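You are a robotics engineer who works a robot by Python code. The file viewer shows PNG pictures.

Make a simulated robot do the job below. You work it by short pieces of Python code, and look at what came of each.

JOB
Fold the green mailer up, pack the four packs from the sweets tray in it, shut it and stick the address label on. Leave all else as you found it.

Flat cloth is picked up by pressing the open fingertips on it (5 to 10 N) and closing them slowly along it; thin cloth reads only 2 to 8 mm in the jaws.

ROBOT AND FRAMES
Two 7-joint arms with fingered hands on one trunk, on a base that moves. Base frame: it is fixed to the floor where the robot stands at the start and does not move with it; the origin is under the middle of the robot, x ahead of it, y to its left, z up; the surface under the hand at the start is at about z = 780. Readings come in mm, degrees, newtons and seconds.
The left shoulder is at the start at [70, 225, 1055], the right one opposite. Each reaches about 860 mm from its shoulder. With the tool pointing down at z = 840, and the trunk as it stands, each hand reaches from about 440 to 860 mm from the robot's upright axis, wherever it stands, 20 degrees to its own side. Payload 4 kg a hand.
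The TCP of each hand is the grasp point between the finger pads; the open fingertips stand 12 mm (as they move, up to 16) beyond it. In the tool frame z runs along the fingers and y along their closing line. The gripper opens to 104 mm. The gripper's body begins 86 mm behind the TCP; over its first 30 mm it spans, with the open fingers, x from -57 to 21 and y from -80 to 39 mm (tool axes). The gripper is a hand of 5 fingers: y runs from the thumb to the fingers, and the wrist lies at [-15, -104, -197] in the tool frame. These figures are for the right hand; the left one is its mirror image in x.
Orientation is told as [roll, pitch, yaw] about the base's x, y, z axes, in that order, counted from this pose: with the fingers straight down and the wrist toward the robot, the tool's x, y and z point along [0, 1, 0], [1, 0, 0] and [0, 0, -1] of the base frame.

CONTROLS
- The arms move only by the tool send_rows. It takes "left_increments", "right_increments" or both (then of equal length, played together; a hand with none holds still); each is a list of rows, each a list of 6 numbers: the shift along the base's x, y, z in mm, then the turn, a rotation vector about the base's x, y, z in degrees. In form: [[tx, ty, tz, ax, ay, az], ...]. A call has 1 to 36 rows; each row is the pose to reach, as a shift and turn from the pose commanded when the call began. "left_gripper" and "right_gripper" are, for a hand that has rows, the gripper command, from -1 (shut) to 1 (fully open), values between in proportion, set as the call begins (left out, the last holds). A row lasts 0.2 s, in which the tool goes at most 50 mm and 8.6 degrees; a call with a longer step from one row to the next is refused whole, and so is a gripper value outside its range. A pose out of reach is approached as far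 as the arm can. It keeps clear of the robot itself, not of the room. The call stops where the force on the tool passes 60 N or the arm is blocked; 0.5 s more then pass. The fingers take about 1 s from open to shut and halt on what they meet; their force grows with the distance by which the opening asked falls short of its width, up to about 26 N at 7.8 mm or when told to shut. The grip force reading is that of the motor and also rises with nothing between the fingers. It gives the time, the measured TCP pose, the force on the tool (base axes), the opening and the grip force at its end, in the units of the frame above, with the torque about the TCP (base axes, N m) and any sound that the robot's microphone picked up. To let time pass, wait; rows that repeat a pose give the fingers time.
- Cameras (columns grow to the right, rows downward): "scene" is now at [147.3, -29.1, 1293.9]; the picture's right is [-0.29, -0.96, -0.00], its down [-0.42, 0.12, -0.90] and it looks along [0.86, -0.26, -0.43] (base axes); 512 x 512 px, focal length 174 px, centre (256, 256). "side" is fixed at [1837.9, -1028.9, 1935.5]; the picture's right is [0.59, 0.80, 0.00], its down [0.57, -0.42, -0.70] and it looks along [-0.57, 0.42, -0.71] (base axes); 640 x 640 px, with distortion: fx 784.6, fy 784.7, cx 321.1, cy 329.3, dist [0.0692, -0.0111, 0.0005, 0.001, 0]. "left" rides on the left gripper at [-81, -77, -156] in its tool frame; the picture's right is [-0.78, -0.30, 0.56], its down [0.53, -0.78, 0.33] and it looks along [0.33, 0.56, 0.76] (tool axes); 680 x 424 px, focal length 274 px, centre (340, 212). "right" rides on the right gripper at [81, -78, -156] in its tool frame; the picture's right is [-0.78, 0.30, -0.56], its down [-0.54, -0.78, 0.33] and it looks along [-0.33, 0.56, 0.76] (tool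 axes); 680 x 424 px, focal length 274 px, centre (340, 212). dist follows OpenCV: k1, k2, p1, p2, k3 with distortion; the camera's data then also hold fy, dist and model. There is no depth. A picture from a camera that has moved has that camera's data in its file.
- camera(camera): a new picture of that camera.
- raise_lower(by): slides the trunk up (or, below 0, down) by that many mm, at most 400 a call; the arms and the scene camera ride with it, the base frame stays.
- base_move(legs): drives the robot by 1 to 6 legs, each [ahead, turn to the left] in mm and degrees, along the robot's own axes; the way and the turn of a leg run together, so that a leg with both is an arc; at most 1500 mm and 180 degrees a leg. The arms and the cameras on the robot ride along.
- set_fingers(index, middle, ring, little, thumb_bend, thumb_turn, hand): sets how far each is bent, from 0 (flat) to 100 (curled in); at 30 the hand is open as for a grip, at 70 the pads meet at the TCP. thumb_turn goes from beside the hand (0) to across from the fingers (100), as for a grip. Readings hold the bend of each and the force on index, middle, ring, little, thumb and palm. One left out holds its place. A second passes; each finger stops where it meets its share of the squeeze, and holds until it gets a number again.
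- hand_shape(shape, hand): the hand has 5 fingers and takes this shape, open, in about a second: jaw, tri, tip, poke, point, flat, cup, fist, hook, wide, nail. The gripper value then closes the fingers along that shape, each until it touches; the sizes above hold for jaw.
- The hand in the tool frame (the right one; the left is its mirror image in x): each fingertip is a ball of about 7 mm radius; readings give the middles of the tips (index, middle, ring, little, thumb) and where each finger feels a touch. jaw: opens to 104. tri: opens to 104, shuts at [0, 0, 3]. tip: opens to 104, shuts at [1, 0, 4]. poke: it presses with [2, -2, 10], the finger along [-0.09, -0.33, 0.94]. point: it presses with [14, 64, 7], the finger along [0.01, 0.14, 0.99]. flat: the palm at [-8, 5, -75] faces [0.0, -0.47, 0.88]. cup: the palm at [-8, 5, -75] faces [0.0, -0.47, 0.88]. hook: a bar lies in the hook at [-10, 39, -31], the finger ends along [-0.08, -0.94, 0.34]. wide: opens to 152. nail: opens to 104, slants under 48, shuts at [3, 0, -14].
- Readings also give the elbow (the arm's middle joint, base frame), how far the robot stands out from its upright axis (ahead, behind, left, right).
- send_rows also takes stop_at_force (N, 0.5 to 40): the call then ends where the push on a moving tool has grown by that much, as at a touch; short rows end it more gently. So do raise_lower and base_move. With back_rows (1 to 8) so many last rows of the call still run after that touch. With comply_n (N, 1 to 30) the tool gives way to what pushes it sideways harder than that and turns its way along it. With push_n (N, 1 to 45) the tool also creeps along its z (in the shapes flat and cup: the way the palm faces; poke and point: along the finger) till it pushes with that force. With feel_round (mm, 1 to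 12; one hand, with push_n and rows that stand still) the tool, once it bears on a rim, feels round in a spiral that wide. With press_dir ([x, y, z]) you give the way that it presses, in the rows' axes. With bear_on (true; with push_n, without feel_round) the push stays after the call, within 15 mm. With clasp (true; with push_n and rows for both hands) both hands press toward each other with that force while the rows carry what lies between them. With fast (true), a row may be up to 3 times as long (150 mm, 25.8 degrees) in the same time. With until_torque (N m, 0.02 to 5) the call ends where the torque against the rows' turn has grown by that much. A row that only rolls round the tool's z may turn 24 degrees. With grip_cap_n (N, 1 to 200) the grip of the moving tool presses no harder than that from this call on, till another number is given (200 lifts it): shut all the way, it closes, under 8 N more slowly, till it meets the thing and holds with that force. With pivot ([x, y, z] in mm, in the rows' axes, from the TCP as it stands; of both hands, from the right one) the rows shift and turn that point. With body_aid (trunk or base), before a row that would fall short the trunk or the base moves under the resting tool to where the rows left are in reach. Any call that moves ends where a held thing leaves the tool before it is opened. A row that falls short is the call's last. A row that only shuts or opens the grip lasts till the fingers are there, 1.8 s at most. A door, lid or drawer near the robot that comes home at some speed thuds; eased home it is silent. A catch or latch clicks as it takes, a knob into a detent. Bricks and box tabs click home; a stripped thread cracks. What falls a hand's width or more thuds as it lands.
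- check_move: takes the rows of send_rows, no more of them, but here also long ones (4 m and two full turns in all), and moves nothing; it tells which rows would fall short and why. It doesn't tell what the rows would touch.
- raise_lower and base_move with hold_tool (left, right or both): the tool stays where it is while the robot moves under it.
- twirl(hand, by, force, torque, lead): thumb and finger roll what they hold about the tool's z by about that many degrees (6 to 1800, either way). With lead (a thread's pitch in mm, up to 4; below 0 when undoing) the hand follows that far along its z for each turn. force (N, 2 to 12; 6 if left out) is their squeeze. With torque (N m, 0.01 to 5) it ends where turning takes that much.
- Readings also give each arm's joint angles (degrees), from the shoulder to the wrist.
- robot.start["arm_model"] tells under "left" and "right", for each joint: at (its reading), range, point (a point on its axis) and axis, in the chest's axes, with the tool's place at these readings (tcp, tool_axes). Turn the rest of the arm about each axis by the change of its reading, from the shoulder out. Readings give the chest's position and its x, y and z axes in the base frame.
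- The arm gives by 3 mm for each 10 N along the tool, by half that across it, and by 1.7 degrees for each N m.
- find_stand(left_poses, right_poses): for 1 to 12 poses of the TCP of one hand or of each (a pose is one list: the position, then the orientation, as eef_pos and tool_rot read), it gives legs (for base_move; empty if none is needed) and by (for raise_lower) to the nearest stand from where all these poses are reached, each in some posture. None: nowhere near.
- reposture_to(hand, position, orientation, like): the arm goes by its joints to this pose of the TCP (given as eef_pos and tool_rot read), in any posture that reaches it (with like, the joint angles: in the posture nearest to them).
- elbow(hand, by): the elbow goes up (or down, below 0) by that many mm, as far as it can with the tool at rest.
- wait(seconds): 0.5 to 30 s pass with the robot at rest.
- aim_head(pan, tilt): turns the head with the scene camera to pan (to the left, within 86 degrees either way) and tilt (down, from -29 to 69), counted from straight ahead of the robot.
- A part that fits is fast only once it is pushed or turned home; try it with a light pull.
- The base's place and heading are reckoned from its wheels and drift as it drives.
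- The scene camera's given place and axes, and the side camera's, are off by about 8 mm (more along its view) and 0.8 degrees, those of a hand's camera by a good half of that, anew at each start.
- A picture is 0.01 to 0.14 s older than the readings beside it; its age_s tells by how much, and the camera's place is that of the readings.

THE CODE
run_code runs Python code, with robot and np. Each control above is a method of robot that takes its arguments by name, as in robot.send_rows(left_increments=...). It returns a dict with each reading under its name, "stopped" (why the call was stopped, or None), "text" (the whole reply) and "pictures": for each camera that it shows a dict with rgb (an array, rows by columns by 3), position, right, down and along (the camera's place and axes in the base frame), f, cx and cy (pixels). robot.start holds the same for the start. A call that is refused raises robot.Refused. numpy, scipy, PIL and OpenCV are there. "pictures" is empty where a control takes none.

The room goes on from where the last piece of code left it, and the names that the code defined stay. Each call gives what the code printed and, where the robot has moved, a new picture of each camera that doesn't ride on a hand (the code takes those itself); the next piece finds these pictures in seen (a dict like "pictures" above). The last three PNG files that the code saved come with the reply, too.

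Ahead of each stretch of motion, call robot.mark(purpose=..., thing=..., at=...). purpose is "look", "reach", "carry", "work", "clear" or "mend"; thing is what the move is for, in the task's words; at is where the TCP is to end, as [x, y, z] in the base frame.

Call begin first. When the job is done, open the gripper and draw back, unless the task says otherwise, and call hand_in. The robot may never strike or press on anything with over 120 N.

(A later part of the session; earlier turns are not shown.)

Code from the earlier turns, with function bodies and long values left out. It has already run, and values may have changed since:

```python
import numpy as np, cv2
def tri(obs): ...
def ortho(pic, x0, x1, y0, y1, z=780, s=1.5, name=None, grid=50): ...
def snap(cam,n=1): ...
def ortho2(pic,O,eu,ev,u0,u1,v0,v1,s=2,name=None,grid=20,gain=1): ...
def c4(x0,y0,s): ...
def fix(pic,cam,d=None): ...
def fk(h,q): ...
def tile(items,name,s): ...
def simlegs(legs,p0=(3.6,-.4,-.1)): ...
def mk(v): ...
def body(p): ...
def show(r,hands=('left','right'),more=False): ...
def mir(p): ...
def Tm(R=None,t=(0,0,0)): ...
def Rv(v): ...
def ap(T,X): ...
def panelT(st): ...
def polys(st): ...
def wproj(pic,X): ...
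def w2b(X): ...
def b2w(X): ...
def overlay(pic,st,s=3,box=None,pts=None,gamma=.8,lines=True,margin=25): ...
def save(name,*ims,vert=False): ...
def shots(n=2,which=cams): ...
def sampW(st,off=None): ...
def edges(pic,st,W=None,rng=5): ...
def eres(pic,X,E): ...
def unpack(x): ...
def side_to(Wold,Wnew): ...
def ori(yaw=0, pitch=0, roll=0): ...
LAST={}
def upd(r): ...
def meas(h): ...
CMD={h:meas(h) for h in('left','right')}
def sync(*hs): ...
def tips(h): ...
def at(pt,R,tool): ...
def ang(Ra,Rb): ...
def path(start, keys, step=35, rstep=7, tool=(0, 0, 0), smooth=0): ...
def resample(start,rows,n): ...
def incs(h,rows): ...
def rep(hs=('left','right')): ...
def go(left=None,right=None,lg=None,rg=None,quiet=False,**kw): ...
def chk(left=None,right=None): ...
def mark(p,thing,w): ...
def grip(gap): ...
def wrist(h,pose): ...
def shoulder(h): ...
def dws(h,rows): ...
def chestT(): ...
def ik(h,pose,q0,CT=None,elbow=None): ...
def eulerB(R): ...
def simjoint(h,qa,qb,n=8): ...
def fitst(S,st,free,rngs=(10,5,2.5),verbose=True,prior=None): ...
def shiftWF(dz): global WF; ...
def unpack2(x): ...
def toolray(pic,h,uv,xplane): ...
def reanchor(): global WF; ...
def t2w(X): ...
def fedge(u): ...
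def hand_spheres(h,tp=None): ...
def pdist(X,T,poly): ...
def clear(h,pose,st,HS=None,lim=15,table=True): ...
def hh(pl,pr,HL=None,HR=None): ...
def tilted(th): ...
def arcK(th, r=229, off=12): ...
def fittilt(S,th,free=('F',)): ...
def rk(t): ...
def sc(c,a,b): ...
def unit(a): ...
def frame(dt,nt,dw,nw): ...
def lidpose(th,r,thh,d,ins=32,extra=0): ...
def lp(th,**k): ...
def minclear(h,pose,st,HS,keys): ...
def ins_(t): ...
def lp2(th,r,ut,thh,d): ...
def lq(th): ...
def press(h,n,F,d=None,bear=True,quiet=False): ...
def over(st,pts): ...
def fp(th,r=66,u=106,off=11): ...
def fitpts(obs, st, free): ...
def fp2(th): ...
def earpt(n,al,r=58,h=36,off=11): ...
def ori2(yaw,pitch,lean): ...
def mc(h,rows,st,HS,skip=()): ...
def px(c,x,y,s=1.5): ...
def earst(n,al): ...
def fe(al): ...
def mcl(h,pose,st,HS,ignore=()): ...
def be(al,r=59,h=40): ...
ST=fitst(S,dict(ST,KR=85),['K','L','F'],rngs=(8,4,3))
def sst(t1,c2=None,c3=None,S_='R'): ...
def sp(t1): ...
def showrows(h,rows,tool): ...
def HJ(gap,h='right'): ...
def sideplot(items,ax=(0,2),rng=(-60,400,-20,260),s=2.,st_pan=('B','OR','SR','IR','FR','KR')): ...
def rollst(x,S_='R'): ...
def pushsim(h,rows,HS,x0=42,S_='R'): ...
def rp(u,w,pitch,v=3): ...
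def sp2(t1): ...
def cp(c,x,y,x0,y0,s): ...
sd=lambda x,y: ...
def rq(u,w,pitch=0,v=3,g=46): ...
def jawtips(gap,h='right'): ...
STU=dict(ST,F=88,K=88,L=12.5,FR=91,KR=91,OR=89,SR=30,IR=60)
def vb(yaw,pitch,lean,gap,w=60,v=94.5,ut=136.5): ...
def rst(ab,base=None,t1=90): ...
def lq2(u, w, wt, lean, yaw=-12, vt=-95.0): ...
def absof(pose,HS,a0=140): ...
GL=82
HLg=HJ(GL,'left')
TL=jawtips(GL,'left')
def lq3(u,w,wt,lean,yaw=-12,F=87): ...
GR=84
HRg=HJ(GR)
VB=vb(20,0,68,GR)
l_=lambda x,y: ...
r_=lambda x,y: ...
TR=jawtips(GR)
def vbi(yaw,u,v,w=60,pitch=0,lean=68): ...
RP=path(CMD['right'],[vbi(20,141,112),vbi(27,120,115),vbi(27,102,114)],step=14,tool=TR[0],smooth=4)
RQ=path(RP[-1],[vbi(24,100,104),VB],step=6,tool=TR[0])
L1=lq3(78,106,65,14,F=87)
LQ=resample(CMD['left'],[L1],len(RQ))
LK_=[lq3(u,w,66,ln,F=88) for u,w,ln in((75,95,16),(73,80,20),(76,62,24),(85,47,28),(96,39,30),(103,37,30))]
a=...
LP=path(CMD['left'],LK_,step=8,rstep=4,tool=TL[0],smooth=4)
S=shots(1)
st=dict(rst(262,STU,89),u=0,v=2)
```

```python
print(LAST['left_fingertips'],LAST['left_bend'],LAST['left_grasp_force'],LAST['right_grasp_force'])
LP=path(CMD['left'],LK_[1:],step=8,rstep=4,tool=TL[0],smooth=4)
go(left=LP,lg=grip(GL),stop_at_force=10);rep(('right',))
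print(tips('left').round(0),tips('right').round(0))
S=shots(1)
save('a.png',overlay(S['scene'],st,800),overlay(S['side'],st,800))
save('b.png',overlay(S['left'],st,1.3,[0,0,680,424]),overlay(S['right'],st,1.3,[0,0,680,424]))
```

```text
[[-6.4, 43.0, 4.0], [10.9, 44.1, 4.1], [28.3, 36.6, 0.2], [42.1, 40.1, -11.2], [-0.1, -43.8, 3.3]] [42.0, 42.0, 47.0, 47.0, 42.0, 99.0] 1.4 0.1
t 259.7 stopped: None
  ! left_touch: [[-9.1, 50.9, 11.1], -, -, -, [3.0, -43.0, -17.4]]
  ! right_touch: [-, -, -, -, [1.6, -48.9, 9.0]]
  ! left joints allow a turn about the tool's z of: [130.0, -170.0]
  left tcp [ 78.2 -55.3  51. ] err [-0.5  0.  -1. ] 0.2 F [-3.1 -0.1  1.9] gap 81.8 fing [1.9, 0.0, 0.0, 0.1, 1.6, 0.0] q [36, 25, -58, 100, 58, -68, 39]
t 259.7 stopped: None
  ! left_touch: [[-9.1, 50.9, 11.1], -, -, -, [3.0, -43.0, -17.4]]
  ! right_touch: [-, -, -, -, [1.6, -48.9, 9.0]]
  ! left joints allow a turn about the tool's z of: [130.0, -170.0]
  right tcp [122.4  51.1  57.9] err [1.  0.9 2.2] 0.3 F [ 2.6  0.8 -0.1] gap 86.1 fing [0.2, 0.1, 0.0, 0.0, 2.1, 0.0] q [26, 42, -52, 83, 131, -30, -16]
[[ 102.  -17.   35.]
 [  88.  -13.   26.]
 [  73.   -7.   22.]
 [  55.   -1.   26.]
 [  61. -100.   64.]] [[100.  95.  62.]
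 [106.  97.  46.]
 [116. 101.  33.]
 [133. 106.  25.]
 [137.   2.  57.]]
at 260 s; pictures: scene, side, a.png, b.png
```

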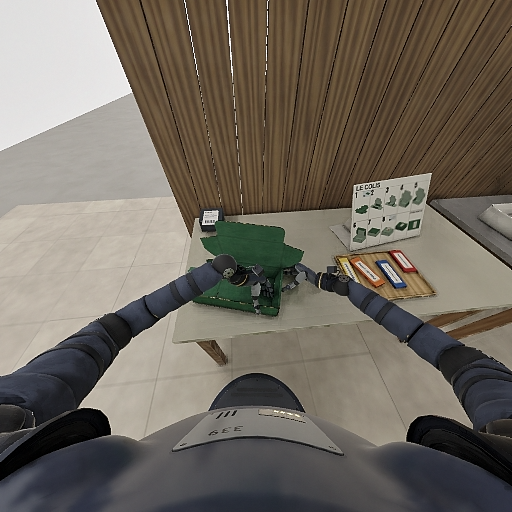

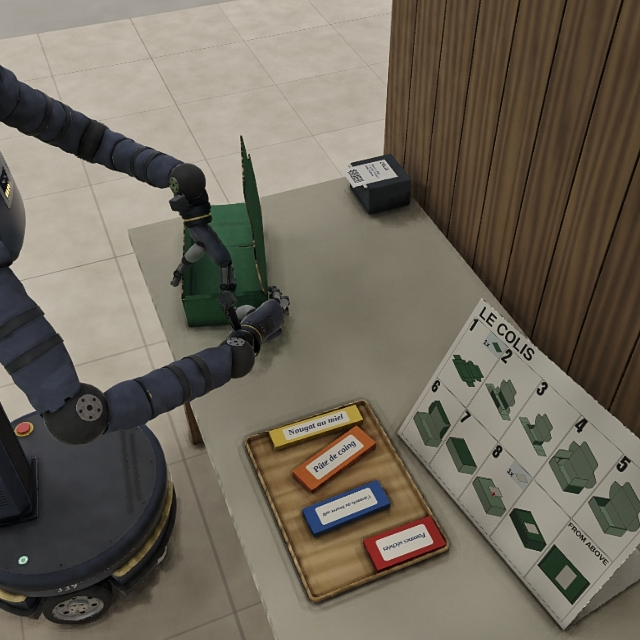

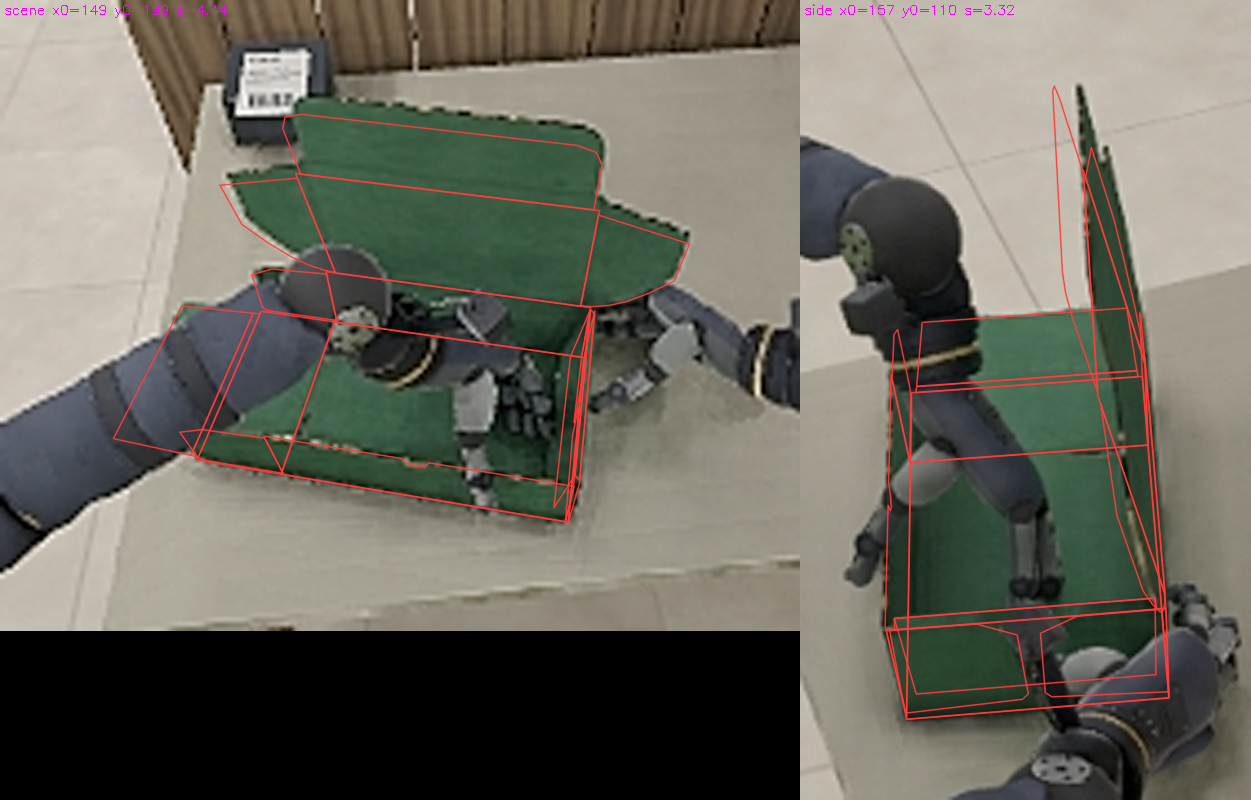

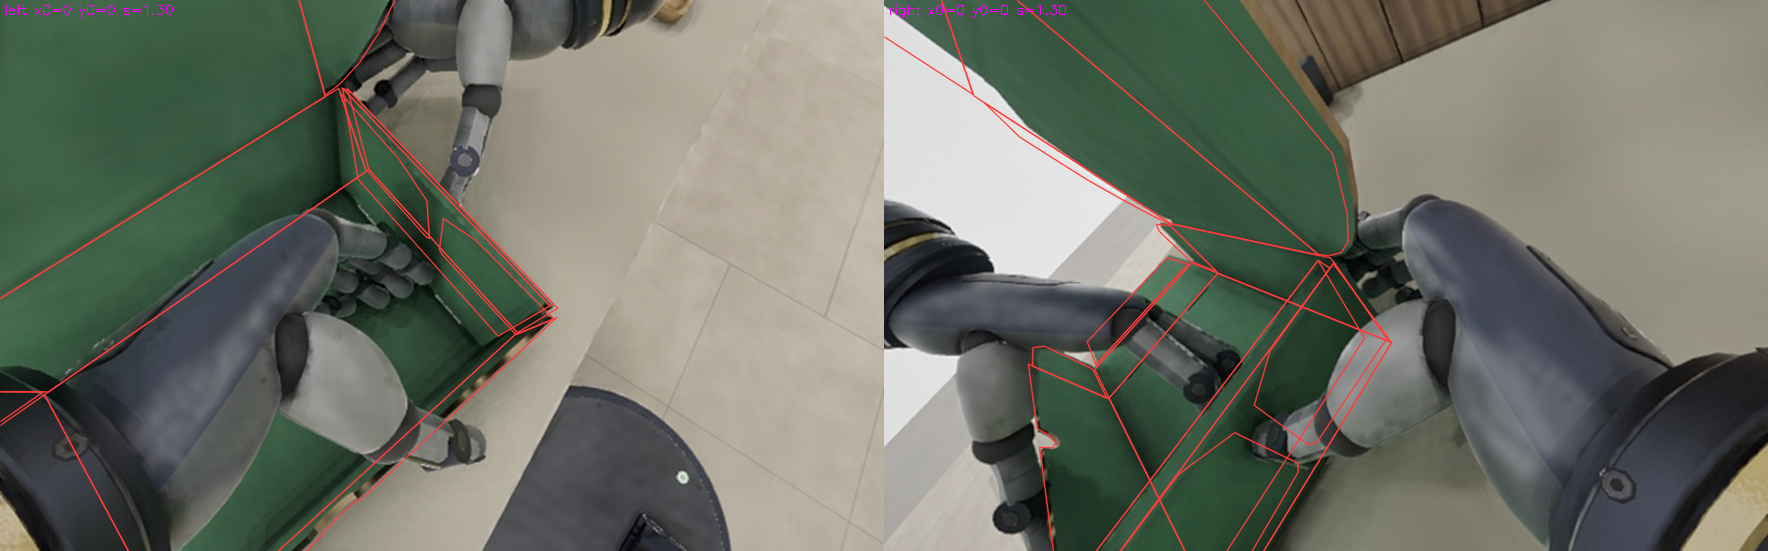

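```python
p0,Rc=CMD['left'];p1,R1=CMD['right']
LP=[(p0+np.array([du,dv,dw]),Rc) for du,dv,dw in((3,0.5,0),(6,1,0),(9,1,-.5),(12,1,-1),(14,1,-2))]
RP=[(p1+np.array([0,dv,0]),R1) for dv in(-1,-2,-3,-3,-3)]
mark('work','mailer right inner wall',LP[-1][0])
go(left=LP,right=RP)
print(tips('left').round(0),tips('right').round(0))
S=shots(2)
save('a.png',overlay(S['left'],st,4,[230,40,460,300],lines=False),overlay(S['right'],st,4,[180,170,420,424],lines=False))
```

```text
t 261.2 stopped: None
  ! left_touch: [[-9.0, 50.8, 11.3], -, -, -, [2.3, -43.6, -19.9]]
  ! right_touch: [[7.1, 43.6, 5.9], -, -, -, [2.1, -47.7, 8.1]]
  ! left joints allow a turn about the tool's z of: [130.0, -160.0]
  ! right joints allow a turn about the tool's z of: [170.0, -80.0]
  left tcp [ 91.2 -54.5  50.3] err [-1.5 -0.1  0.3] 0.5 F [-3.7 -2.3  2.8] gap 84.4 fing [3.8, 0.1, 0.0, 0.1, 2.2, 0.0] q [36, 23, -59, 99, 57, -69, 40]
  right tcp [123.4  49.2  58.8] err [2.1 1.9 3.1] 0.4 F [4.7 3.1 1.2] gap 84.1 fing [1.2, 0.0, 0.0, 0.0, 4.7, 0.0] q [25, 42, -52, 84, 131, -30, -16]
[[115. -16.  35.]
 [101. -12.  25.]
 [ 85.  -6.  21.]
 [ 67.   0.  25.]
 [ 74. -99.  64.]] [[100.  94.  63.]
 [107.  95.  47.]
 [116.  99.  33.]
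 [134. 104.  26.]
 [138.   1.  58.]]
at 261 s; pictures: scene, side, a.png
```

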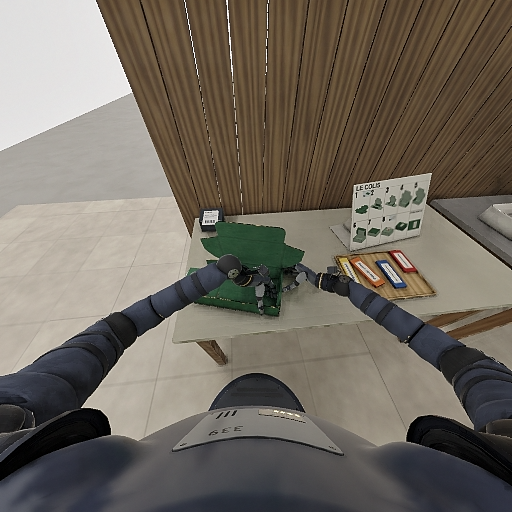

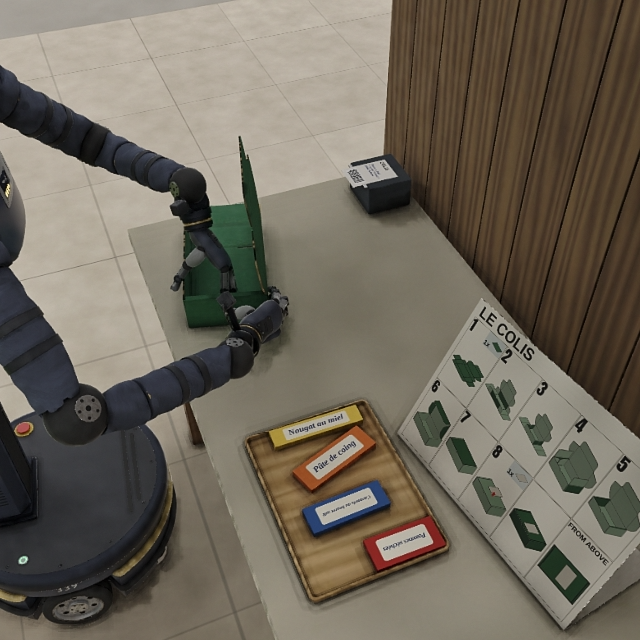

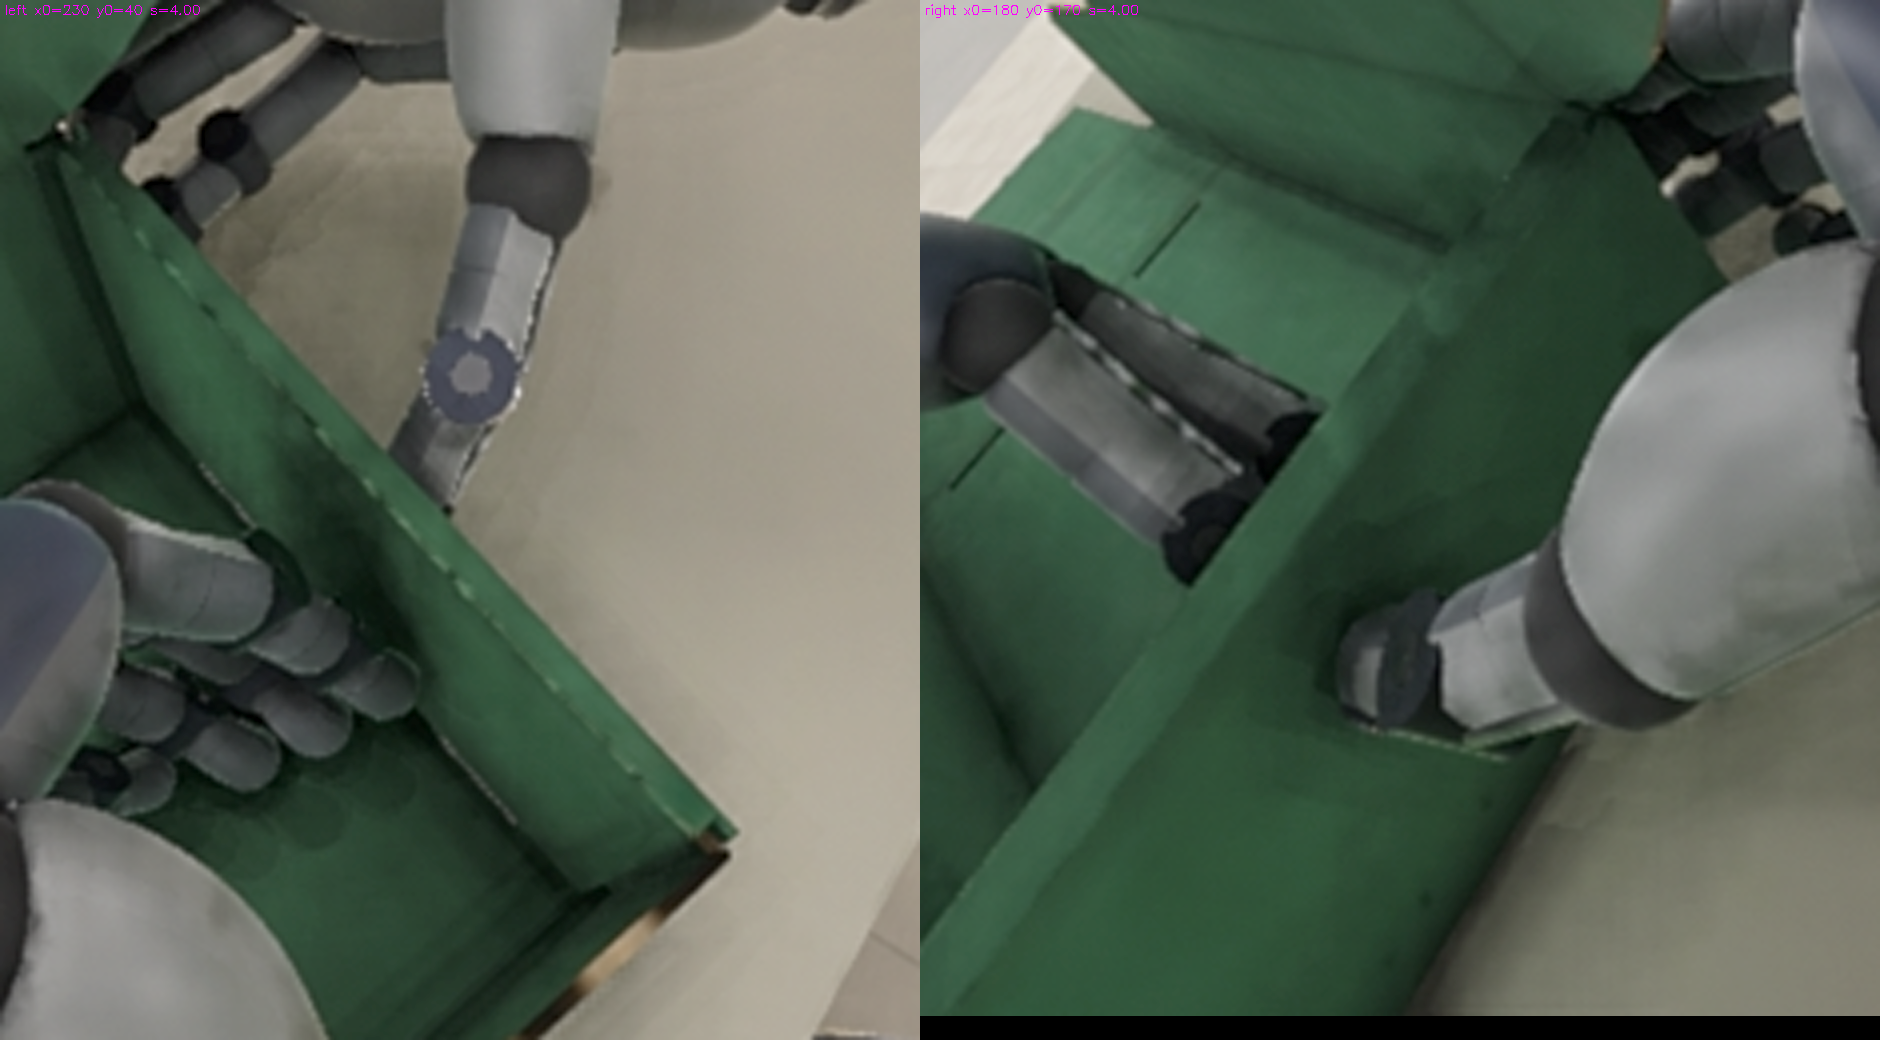

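```python
p0,Rc=CMD['left'];p1,R1=CMD['right']
LP=[(p0+np.array([du,dv,dw]),Rc) for du,dv,dw in((2.5,0,-1),(5,0,-2),(6,0,-4),(6.5,0,-6),(7,0,-8))]
go(left=LP);rep(('right',))
print(tips('left').round(0),tips('right').round(0))
S=shots(2)
save('a.png',overlay(S['left'],st,4,[230,40,460,300],lines=False),overlay(S['right'],st,4,[180,170,420,424],lines=False))
```

```text
t 262.7 stopped: None
  ! left_touch: [[-9.2, 50.7, 11.1], -, -, -, [1.2, -45.4, -23.7]]
  ! right_touch: [[6.6, 43.8, 6.5], -, -, -, [2.2, -48.7, 8.4]]
  ! left joints allow a turn about the tool's z of: [130.0, -150.0]
  left tcp [ 96.  -53.7  44.5] err [-3.7  0.6  2.5] 0.9 F [-12.2  -4.3  12.2] gap 81.4 fing [10.5, 0.0, 0.0, 0.0, 7.6, 0.1] q [36, 22, -59, 99, 55, -68, 41]
t 262.7 stopped: None
  ! left_touch: [[-9.2, 50.7, 11.1], -, -, -, [1.2, -45.4, -23.7]]
  ! right_touch: [[6.6, 43.8, 6.5], -, -, -, [2.2, -48.7, 8.4]]
  ! left joints allow a turn about the tool's z of: [130.0, -150.0]
  right tcp [124.2  50.9  57.7] err [2.9 3.7 2. ] 0.4 F [7.4 3.9 0.7] gap 83.6 fing [1.9, 0.0, 0.0, 0.0, 6.2, 0.0] q [25, 42, -52, 83, 131, -30, -17]
[[119. -15.  29.]
 [105. -11.  20.]
 [ 90.  -6.  15.]
 [ 71.   1.  19.]
 [ 79. -99.  60.]] [[102.  95.  62.]
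 [108.  97.  46.]
 [117. 101.  32.]
 [135. 106.  25.]
 [140.   3.  56.]]
at 263 s; pictures: scene, side, a.png
```

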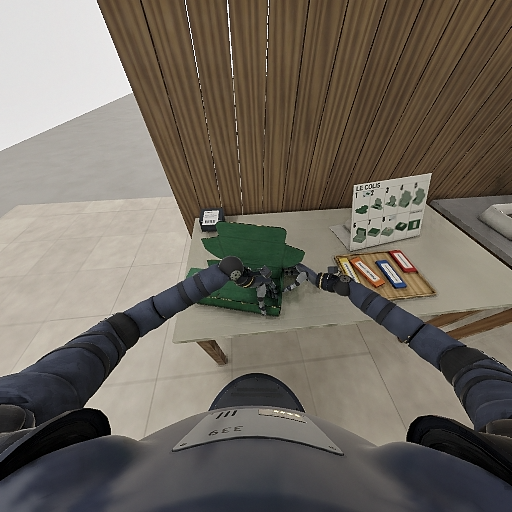

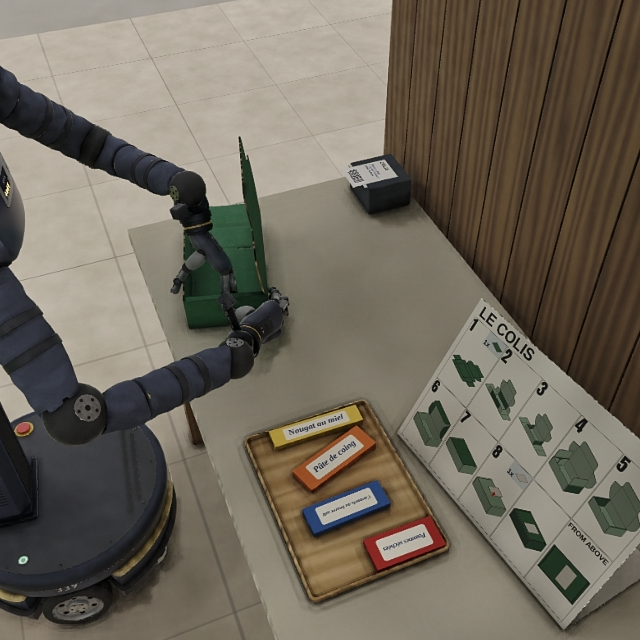

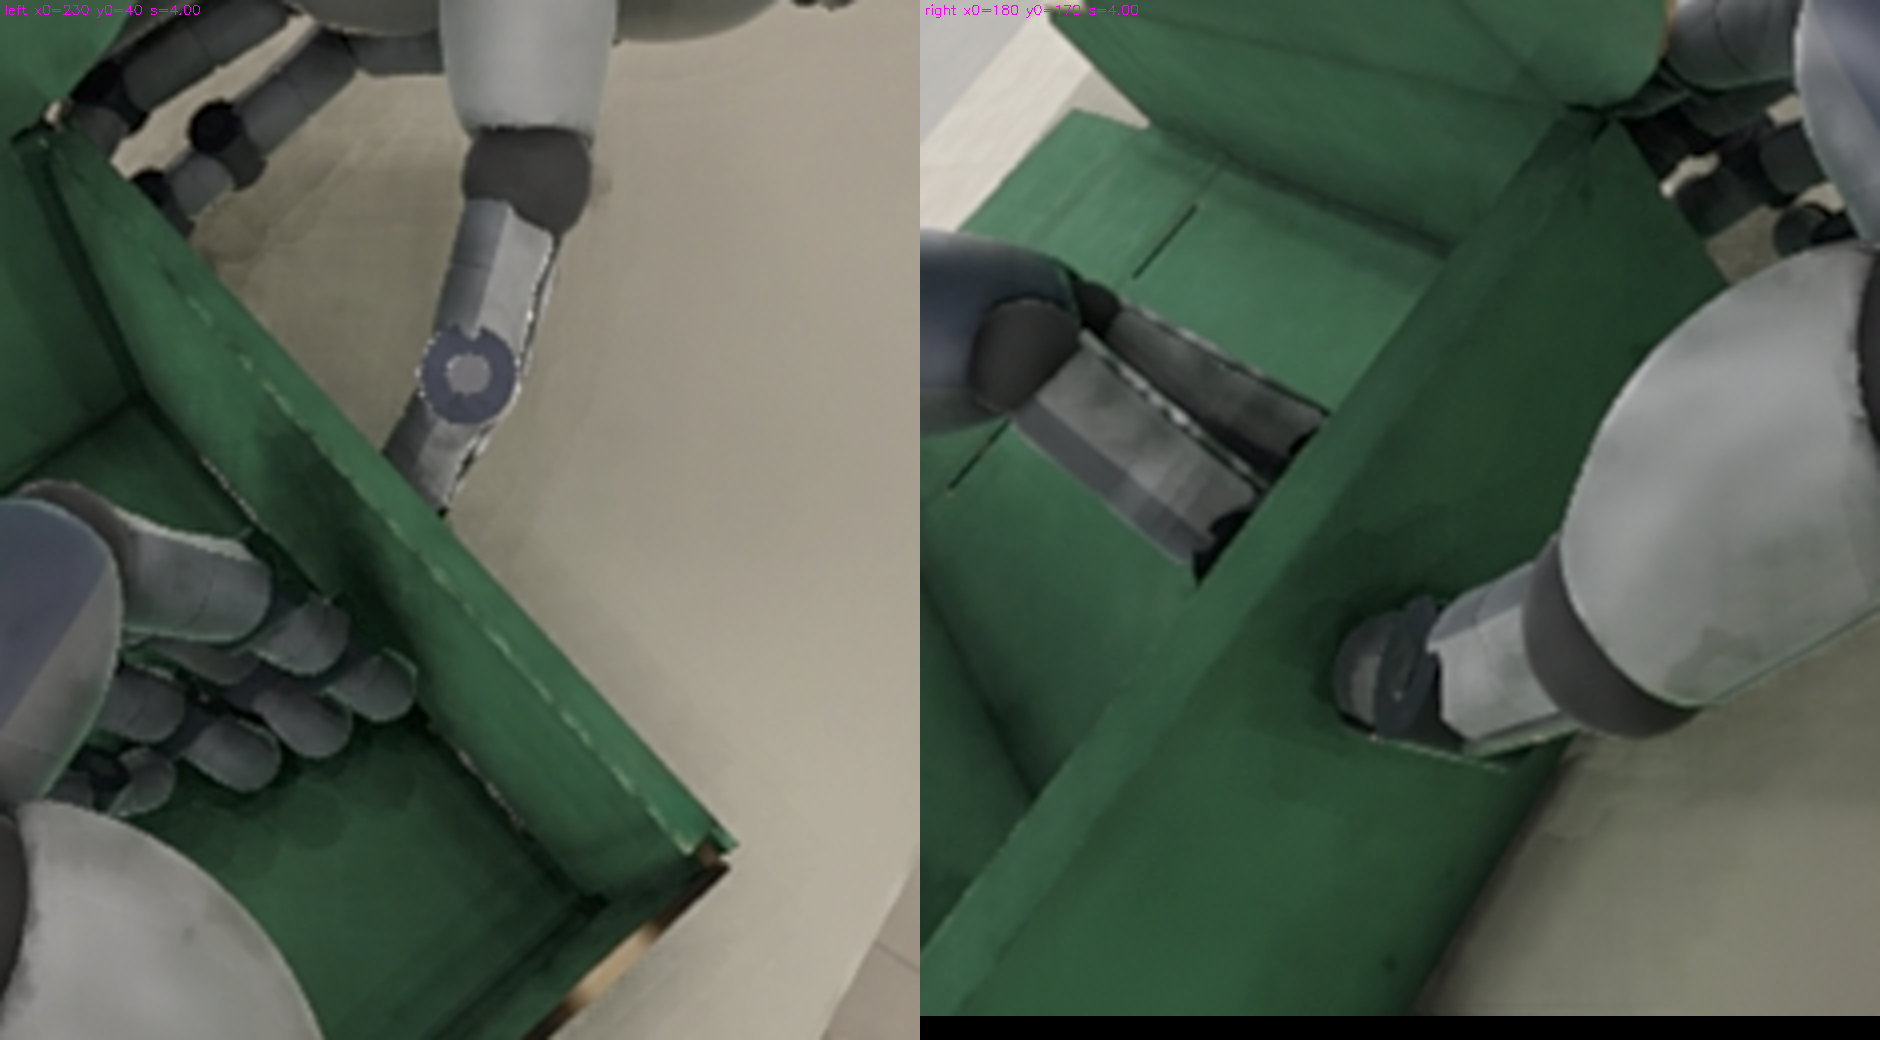

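```python
l_=lambda x,y:cp('left',x,y,230,40,4)
obs=[(*l_(582,908),'IR',(285.5,-75,-3)),(*l_(688,852),'IR',(210,-78.5,-3)),(*l_(736,845),'OR',(203,-82,-3)),(*l_(727,868),'F',(123,-160,-3)),(*l_(36,146),'IR',(210,78.5,-3)),(*l_(148,405),'IR',(285.5,75,-3))]
st=fitpts(obs,dict(STU,OR=90,SR=80,IR=100,u=3,v=2),['OR','SR','IR','F','u','v','yaw'])
for k,v in polys(st).items():
    if k in('OR','SR','IR'):print(k,v.round(1).tolist())
def twopt(pi,pt,lean,T=TL,h='left'):
    # index centre at pi, thumb towards pt, hand leaning by 'lean'
    d=unit(np.array(pi,float)-np.array(pt,float));dt=unit(T[0]-T[4]);zs=np.array([np.sin(np.radians(lean))*(1 if h=='left' else -1),0,-np.cos(np.radians(lean))])
    # z of the tool as near to zs as possible
    R=frame(dt,[0,0,1],d,zs);return at(pi,R,T[0])
stc=dict(STU,OR=90,SR=85,IR=95,u=4,v=2,K=86,L=11)
ix0=(CMD['left'][0]+CMD['left'][1]@TL[0]);print(ix0)
K_=[twopt((120.5,-10,36),(84,-98,76),30),twopt((120.5,0,42),(100,-82,98),30),twopt((120.5,10,44),(128,-70,98),30)]
LP=path(CMD['left'],K_,step=10,rstep=5,tool=TL[0],smooth=8)
for q in LP:print((q[0]+TL@q[1].T)[[0,4]].round(0).tolist(),{k:v for k,v in clear('left',q,stc,HLg,12).items() if k[0] not in('index_tip',)},hh(q,meas('right'),HLg,HRg),dws('left',[q]))
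r=robot.check_move(left_increments=incs('left',LP));print(r['text'])
```

```text
{'OR': 91.1, 'SR': 24.8, 'IR': 152.6, 'F': 91.5, 'u': 3.7, 'v': 2.5, 'yaw': 0.4} res [-0.2 -1.1  0.4  2.4  1.3 -0.   0.  -0.  -0.9 -2.1 -1.2 -0.8]
OR [[129.7, -78.6, 3.0], [128.2, -78.6, 80.5], [127.1, 85.4, 80.5], [128.6, 85.4, 3.0]]
SR [[128.2, -75.6, 80.5], [125.1, -75.1, 86.8], [124.1, 81.9, 86.8], [127.1, 82.4, 80.5]]
IR [[125.1, -75.1, 86.8], [123.1, -71.7, 11.3], [122.1, 78.3, 11.3], [124.1, 81.9, 86.8]]
[124.         -15.18947373  27.        ]
[[122.0, -12.0, 33.0], [85.0, -94.0, 68.0]] {('index', 'IR'): -4, ('thumb', 'F'): -1, ('thumb_tip', 'F'): -1, ('index', 'FR'): 4, ('index', 'KR'): 4, ('middle_tip', 'IR'): 5, ('index', 'OR'): 6, ('ring_tip', 'B'): 9, ('index', 'SR'): 9, ('middle', 'IR'): 9, ('middle_tip', 'FR'): 12} (9, 'index', 'thumb_tip') [454]
[[120.0, -8.0, 37.0], [89.0, -90.0, 78.0]] {('thumb_tip', 'F'): -3, ('index', 'IR'): -3, ('index', 'KR'): 4, ('thumb', 'F'): 6, ('index', 'OR'): 7, ('middle_tip', 'IR'): 7, ('index', 'FR'): 8, ('index', 'SR'): 9, ('middle', 'IR'): 11} (10, 'index', 'thumb_tip') [460]
[[120.0, -5.0, 39.0], [94.0, -86.0, 85.0]] {('thumb_tip', 'F'): -4, ('index', 'IR'): -2, ('index', 'KR'): 4, ('middle_tip', 'IR'): 7, ('index', 'OR'): 8, ('index', 'SR'): 10, ('index', 'FR'): 11, ('middle', 'IR'): 11} (10, 'index_tip', 'thumb_tip') [466]
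[[120.0, -1.0, 41.0], [99.0, -81.0, 92.0]] {('index', 'IR'): -1, ('thumb_tip', 'F'): 3, ('index', 'KR'): 5, ('middle_tip', 'IR'): 7, ('index', 'OR'): 9, ('index', 'SR'): 12} (10, 'index_tip', 'thumb_tip') [473]
[[120.0, 2.0, 42.0], [105.0, -78.0, 96.0]] {('index', 'IR'): 0, ('middle_tip', 'IR'): 6, ('index', 'KR'): 7, ('thumb_tip', 'F'): 8, ('index', 'OR'): 10} (9, 'index_tip', 'thumb_tip') [472]
[[120.0, 4.0, 43.0], [113.0, -76.0, 97.0]] {('index', 'IR'): 1, ('middle_tip', 'IR'): 6, ('index', 'KR'): 8, ('thumb_tip', 'SR'): 8, ('thumb_tip', 'F'): 9, ('thumb_tip', 'IR'): 9, ('index', 'OR'): 11} (9, 'index_tip', 'thumb_tip') [465]
[[120.0, 7.0, 43.0], [120.0, -73.0, 98.0]] {('index', 'IR'): 2, ('thumb_tip', 'SR'): 6, ('middle_tip', 'IR'): 6, ('thumb_tip', 'IR'): 8, ('index', 'KR'): 9, ('thumb_tip', 'F'): 11, ('thumb_tip', 'OR'): 11} (9, 'index_tip', 'thumb_tip') [458]
[[120.0, 10.0, 44.0], [128.0, -70.0, 98.0]] {('index', 'IR'): 3, ('middle_tip', 'IR'): 5, ('thumb_tip', 'SR'): 7, ('thumb_tip', 'OR'): 9, ('thumb_tip', 'IR'): 9, ('index', 'KR'): 10} (9, 'index_tip', 'thumb_tip') [453]
every row is in reach
left fingertips at the last pose, as now bent (base frame): [[782.0, -519.0, 823.0], [768.0, -518.0, 816.0], [751.0, -514.0, 811.0], [733.0, -506.0, 815.0], [749.0, -592.0, 880.0]]
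at 263 s; pictures: scene, side
```

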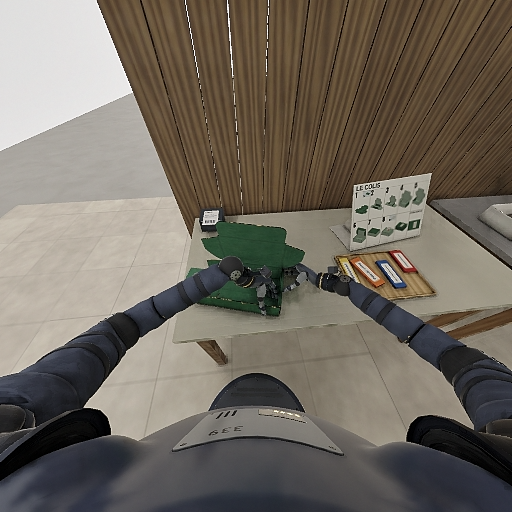

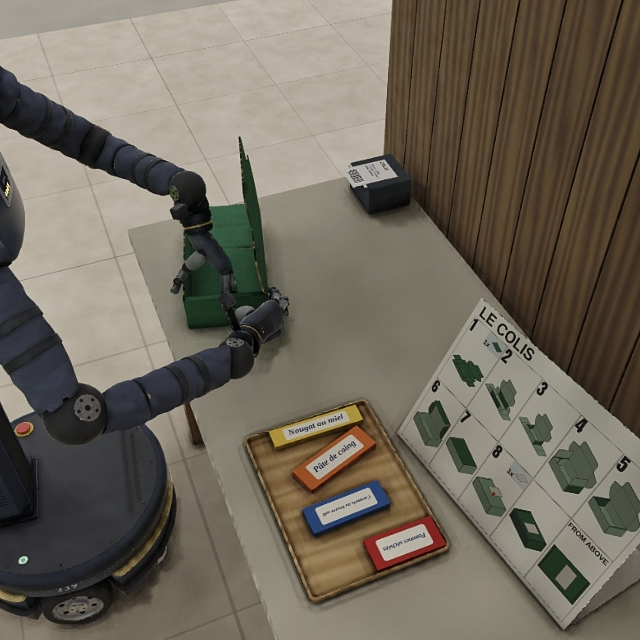

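```python
K_=[twopt((122,-15,33),(81,-100,74),30),twopt((122,-9,40),(86,-88,97),30),twopt((122,2,44),(106,-76,101),30),twopt((122,10,45),(129,-69,100),30)]
LP=path(CMD['left'],K_,step=10,rstep=5,tool=TL[0],smooth=5)
print([(mcl('left',q,stc,HLg,(('index','*'),('index_tip','*')))) for q in LP])
mark('work','top of the mailer right side wall',LP[-1][0])
go(left=LP);rep(('right',))
print(tips('left').round(0),tips('right').round(0))
S=shots(2)
save('a.png',overlay(S['left'],stc,3,[200,60,560,424],lines=False,pts=tips('left')),overlay(S['right'],stc,4,[130,170,420,424],lines=False,pts=tips('left')))
```

```text
[(-0.9, 'thumb', 'F'), (-2.0, 'thumb_tip', 'F'), (-2.6, 'thumb_tip', 'F'), (4.2, 'thumb_tip', 'F'), (5.2, 'middle_tip', 'IR'), (4.9, 'middle_tip', 'IR'), (4.7, 'middle_tip', 'IR'), (4.4, 'middle_tip', 'IR'), (4.0, 'middle_tip', 'IR'), (3.5, 'middle_tip', 'IR')]
t 265.2 stopped: None
  ! left_touch: [[-11.0, 55.3, 10.3], -, -, -, -]
  ! right_touch: [[7.2, 44.8, 5.9], -, -, -, [1.6, -49.4, 8.0]]
  ! left joints allow a turn about the tool's z of: [150.0, -120.0]
  left tcp [118.9 -29.2  71. ] err [-2.6  0.4 -2. ] 1.1 F [-7.  -2.6 -0.8] gap 81.5 fing [6.8, 0.0, 0.0, 0.0, 0.0, 0.0] q [38, 16, -57, 97, 49, -82, 80]
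t 265.2 stopped: None
  ! left_touch: [[-11.0, 55.3, 10.3], -, -, -, -]
  ! right_touch: [[7.2, 44.8, 5.9], -, -, -, [1.6, -49.4, 8.0]]
  ! left joints allow a turn about the tool's z of: [150.0, -120.0]
  right tcp [124.4  50.8  57.4] err [3.1 3.6 1.7] 0.5 F [6.  2.2 1.4] gap 82.2 fing [2.0, 0.0, 0.1, 0.0, 6.3, 0.0] q [25, 42, -52, 83, 131, -30, -16]
[[119.  12.  41.]
 [105.   2.  35.]
 [ 89.  -3.  31.]
 [ 70.  -5.  34.]
 [128. -69.  98.]] [[101.  96.  61.]
 [108.  97.  46.]
 [117. 101.  32.]
 [135. 106.  24.]
 [140.   3.  56.]]
at 265 s; pictures: scene, side
```

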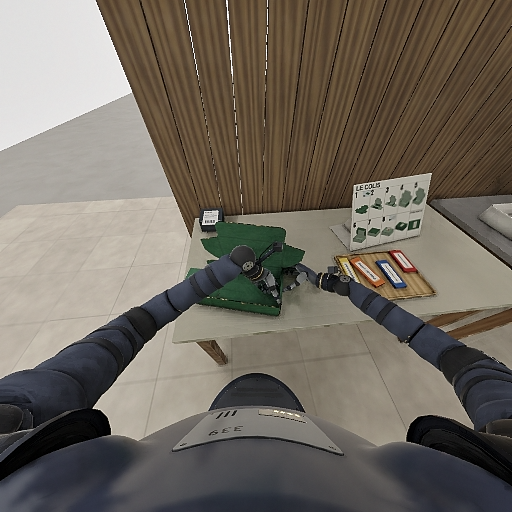

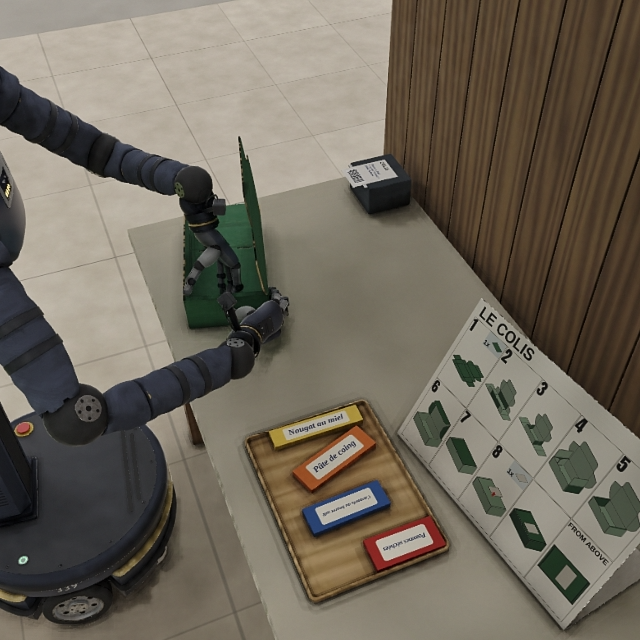

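```python
S=shots(2)
tl=tips('left');pts=np.vstack([tl[4],[tl[4][0],tl[4][1],83]])
save('c.png',overlay(S['left'],stc,3,[200,60,560,424],lines=False,pts=pts),overlay(S['right'],stc,3,[60,170,420,424],lines=False,pts=pts))
```

```text
at 265 s; pictures: none, as the robot has not moved
```

```python
save('a.png',overlay(S['left'],stc,3,[240,100,540,424],lines=False,pts=pts),overlay(S['right'],stc,3,[90,170,420,424],lines=False,pts=pts))
```

```text
at 265 s; pictures: a.png
```

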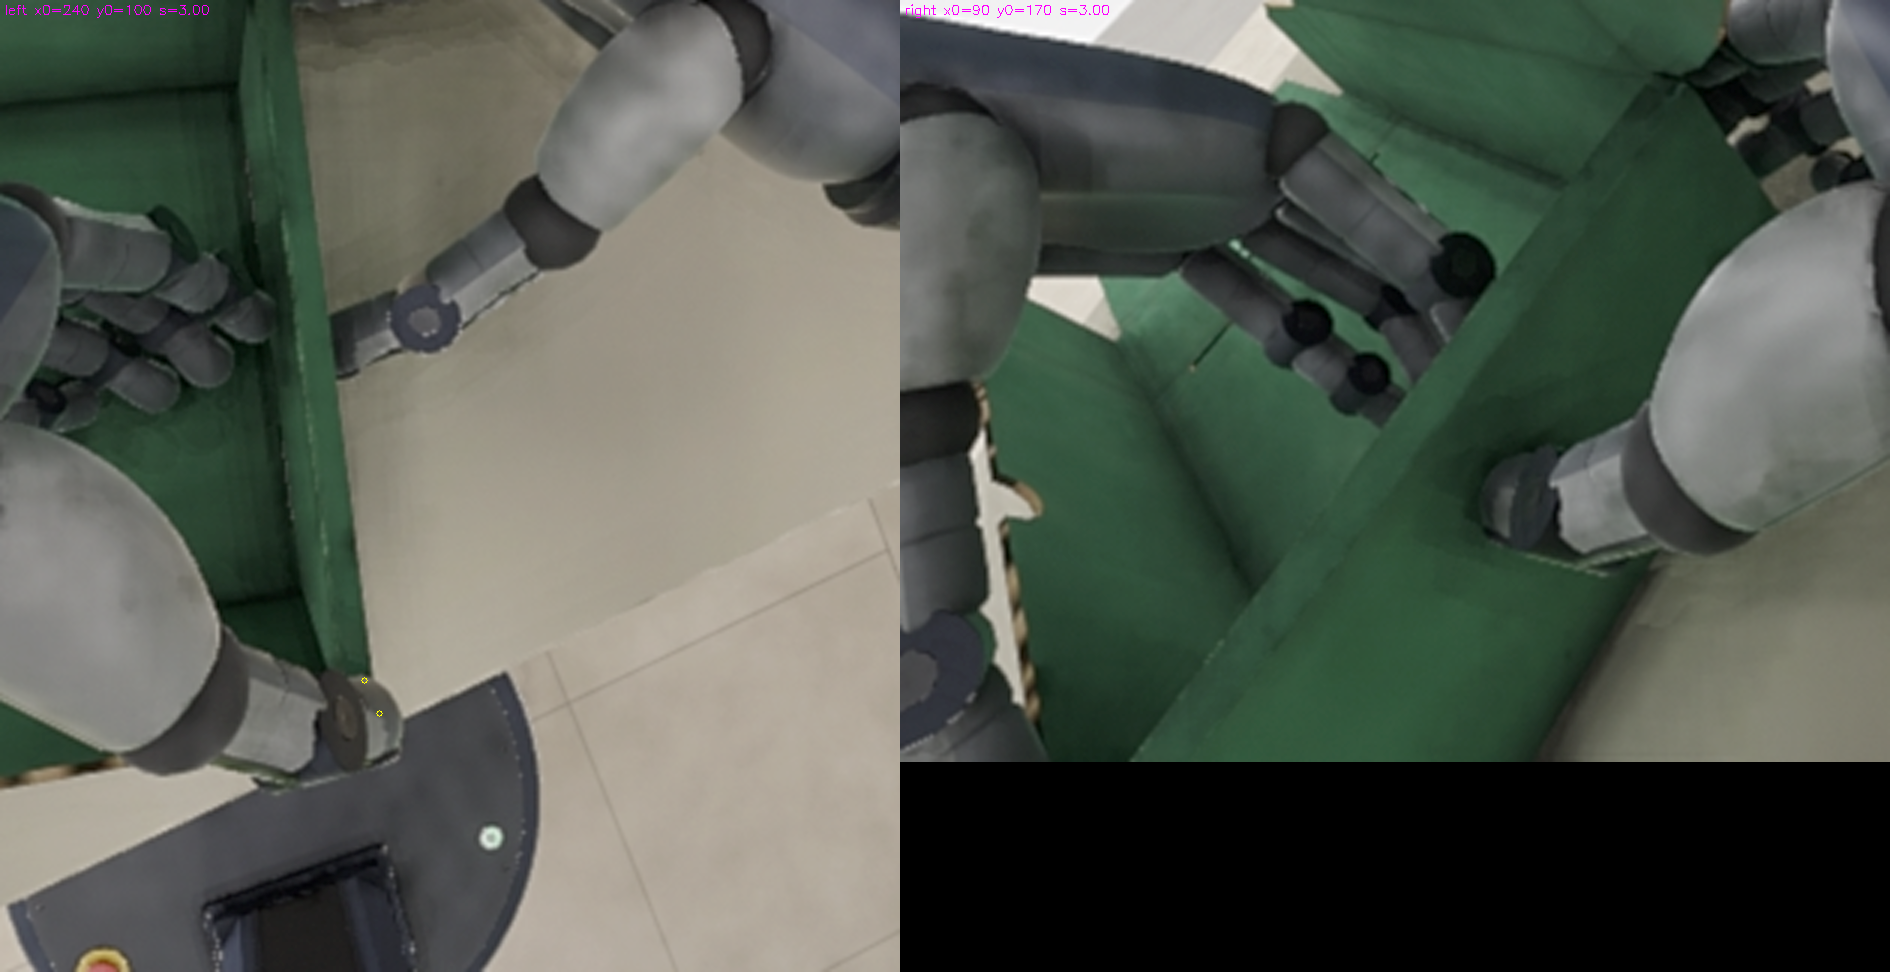

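```python
K_=[twopt((122.5,13,37),(125.5,-66,92),30),twopt((123,13,22),(126,-66,77),30)]
LP=path(CMD['left'],K_,step=3,tool=TL[0])
go(left=LP,stop_at_force=22);rep(('right',))
print(tips('left').round(0),tips('right').round(0))
S=shots(2)
save('a.png',overlay(S['left'],stc,3,[240,100,540,424],lines=False),overlay(S['right'],stc,3,[90,170,420,424],lines=False))
```

```text
t 267.3 stopped: None
  ! left_touch: [[-10.2, 53.3, 11.4], -, -, -, [-1.2, -52.5, 7.0]]
  ! right_touch: [[7.2, 44.1, 5.1], -, -, -, [1.6, -48.8, 8.2]]
  ! left joints allow a turn about the tool's z of: [130.0, -110.0]
  left tcp [117.2 -22.2  53.7] err [-3.2  4.3  3.7] 0.9 F [-11.4   0.9  10.4] gap 84.5 fing [6.9, 0.0, 0.1, 0.0, 9.1, 0.1] q [38, 15, -57, 92, 51, -78, 74]
t 267.3 stopped: None
  ! left_touch: [[-10.2, 53.3, 11.4], -, -, -, [-1.2, -52.5, 7.0]]
  ! right_touch: [[7.2, 44.1, 5.1], -, -, -, [1.6, -48.8, 8.2]]
  ! left joints allow a turn about the tool's z of: [130.0, -110.0]
  right tcp [124.7  48.8  57.1] err [3.4 1.5 1.4] 0.9 F [ 8.6  1.1 -0.9] gap 82.8 fing [1.8, 0.0, 0.0, 0.0, 8.3, 0.0] q [25, 42, -52, 83, 131, -30, -16]
[[121.  17.  25.]
 [105.  10.  17.]
 [ 90.   6.  13.]
 [ 70.   4.  16.]
 [124. -66.  85.]] [[102.  92.  61.]
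 [108.  95.  45.]
 [117.  99.  32.]
 [135. 104.  23.]
 [139.   1.  55.]]
at 267 s; pictures: scene, side, a.png
```

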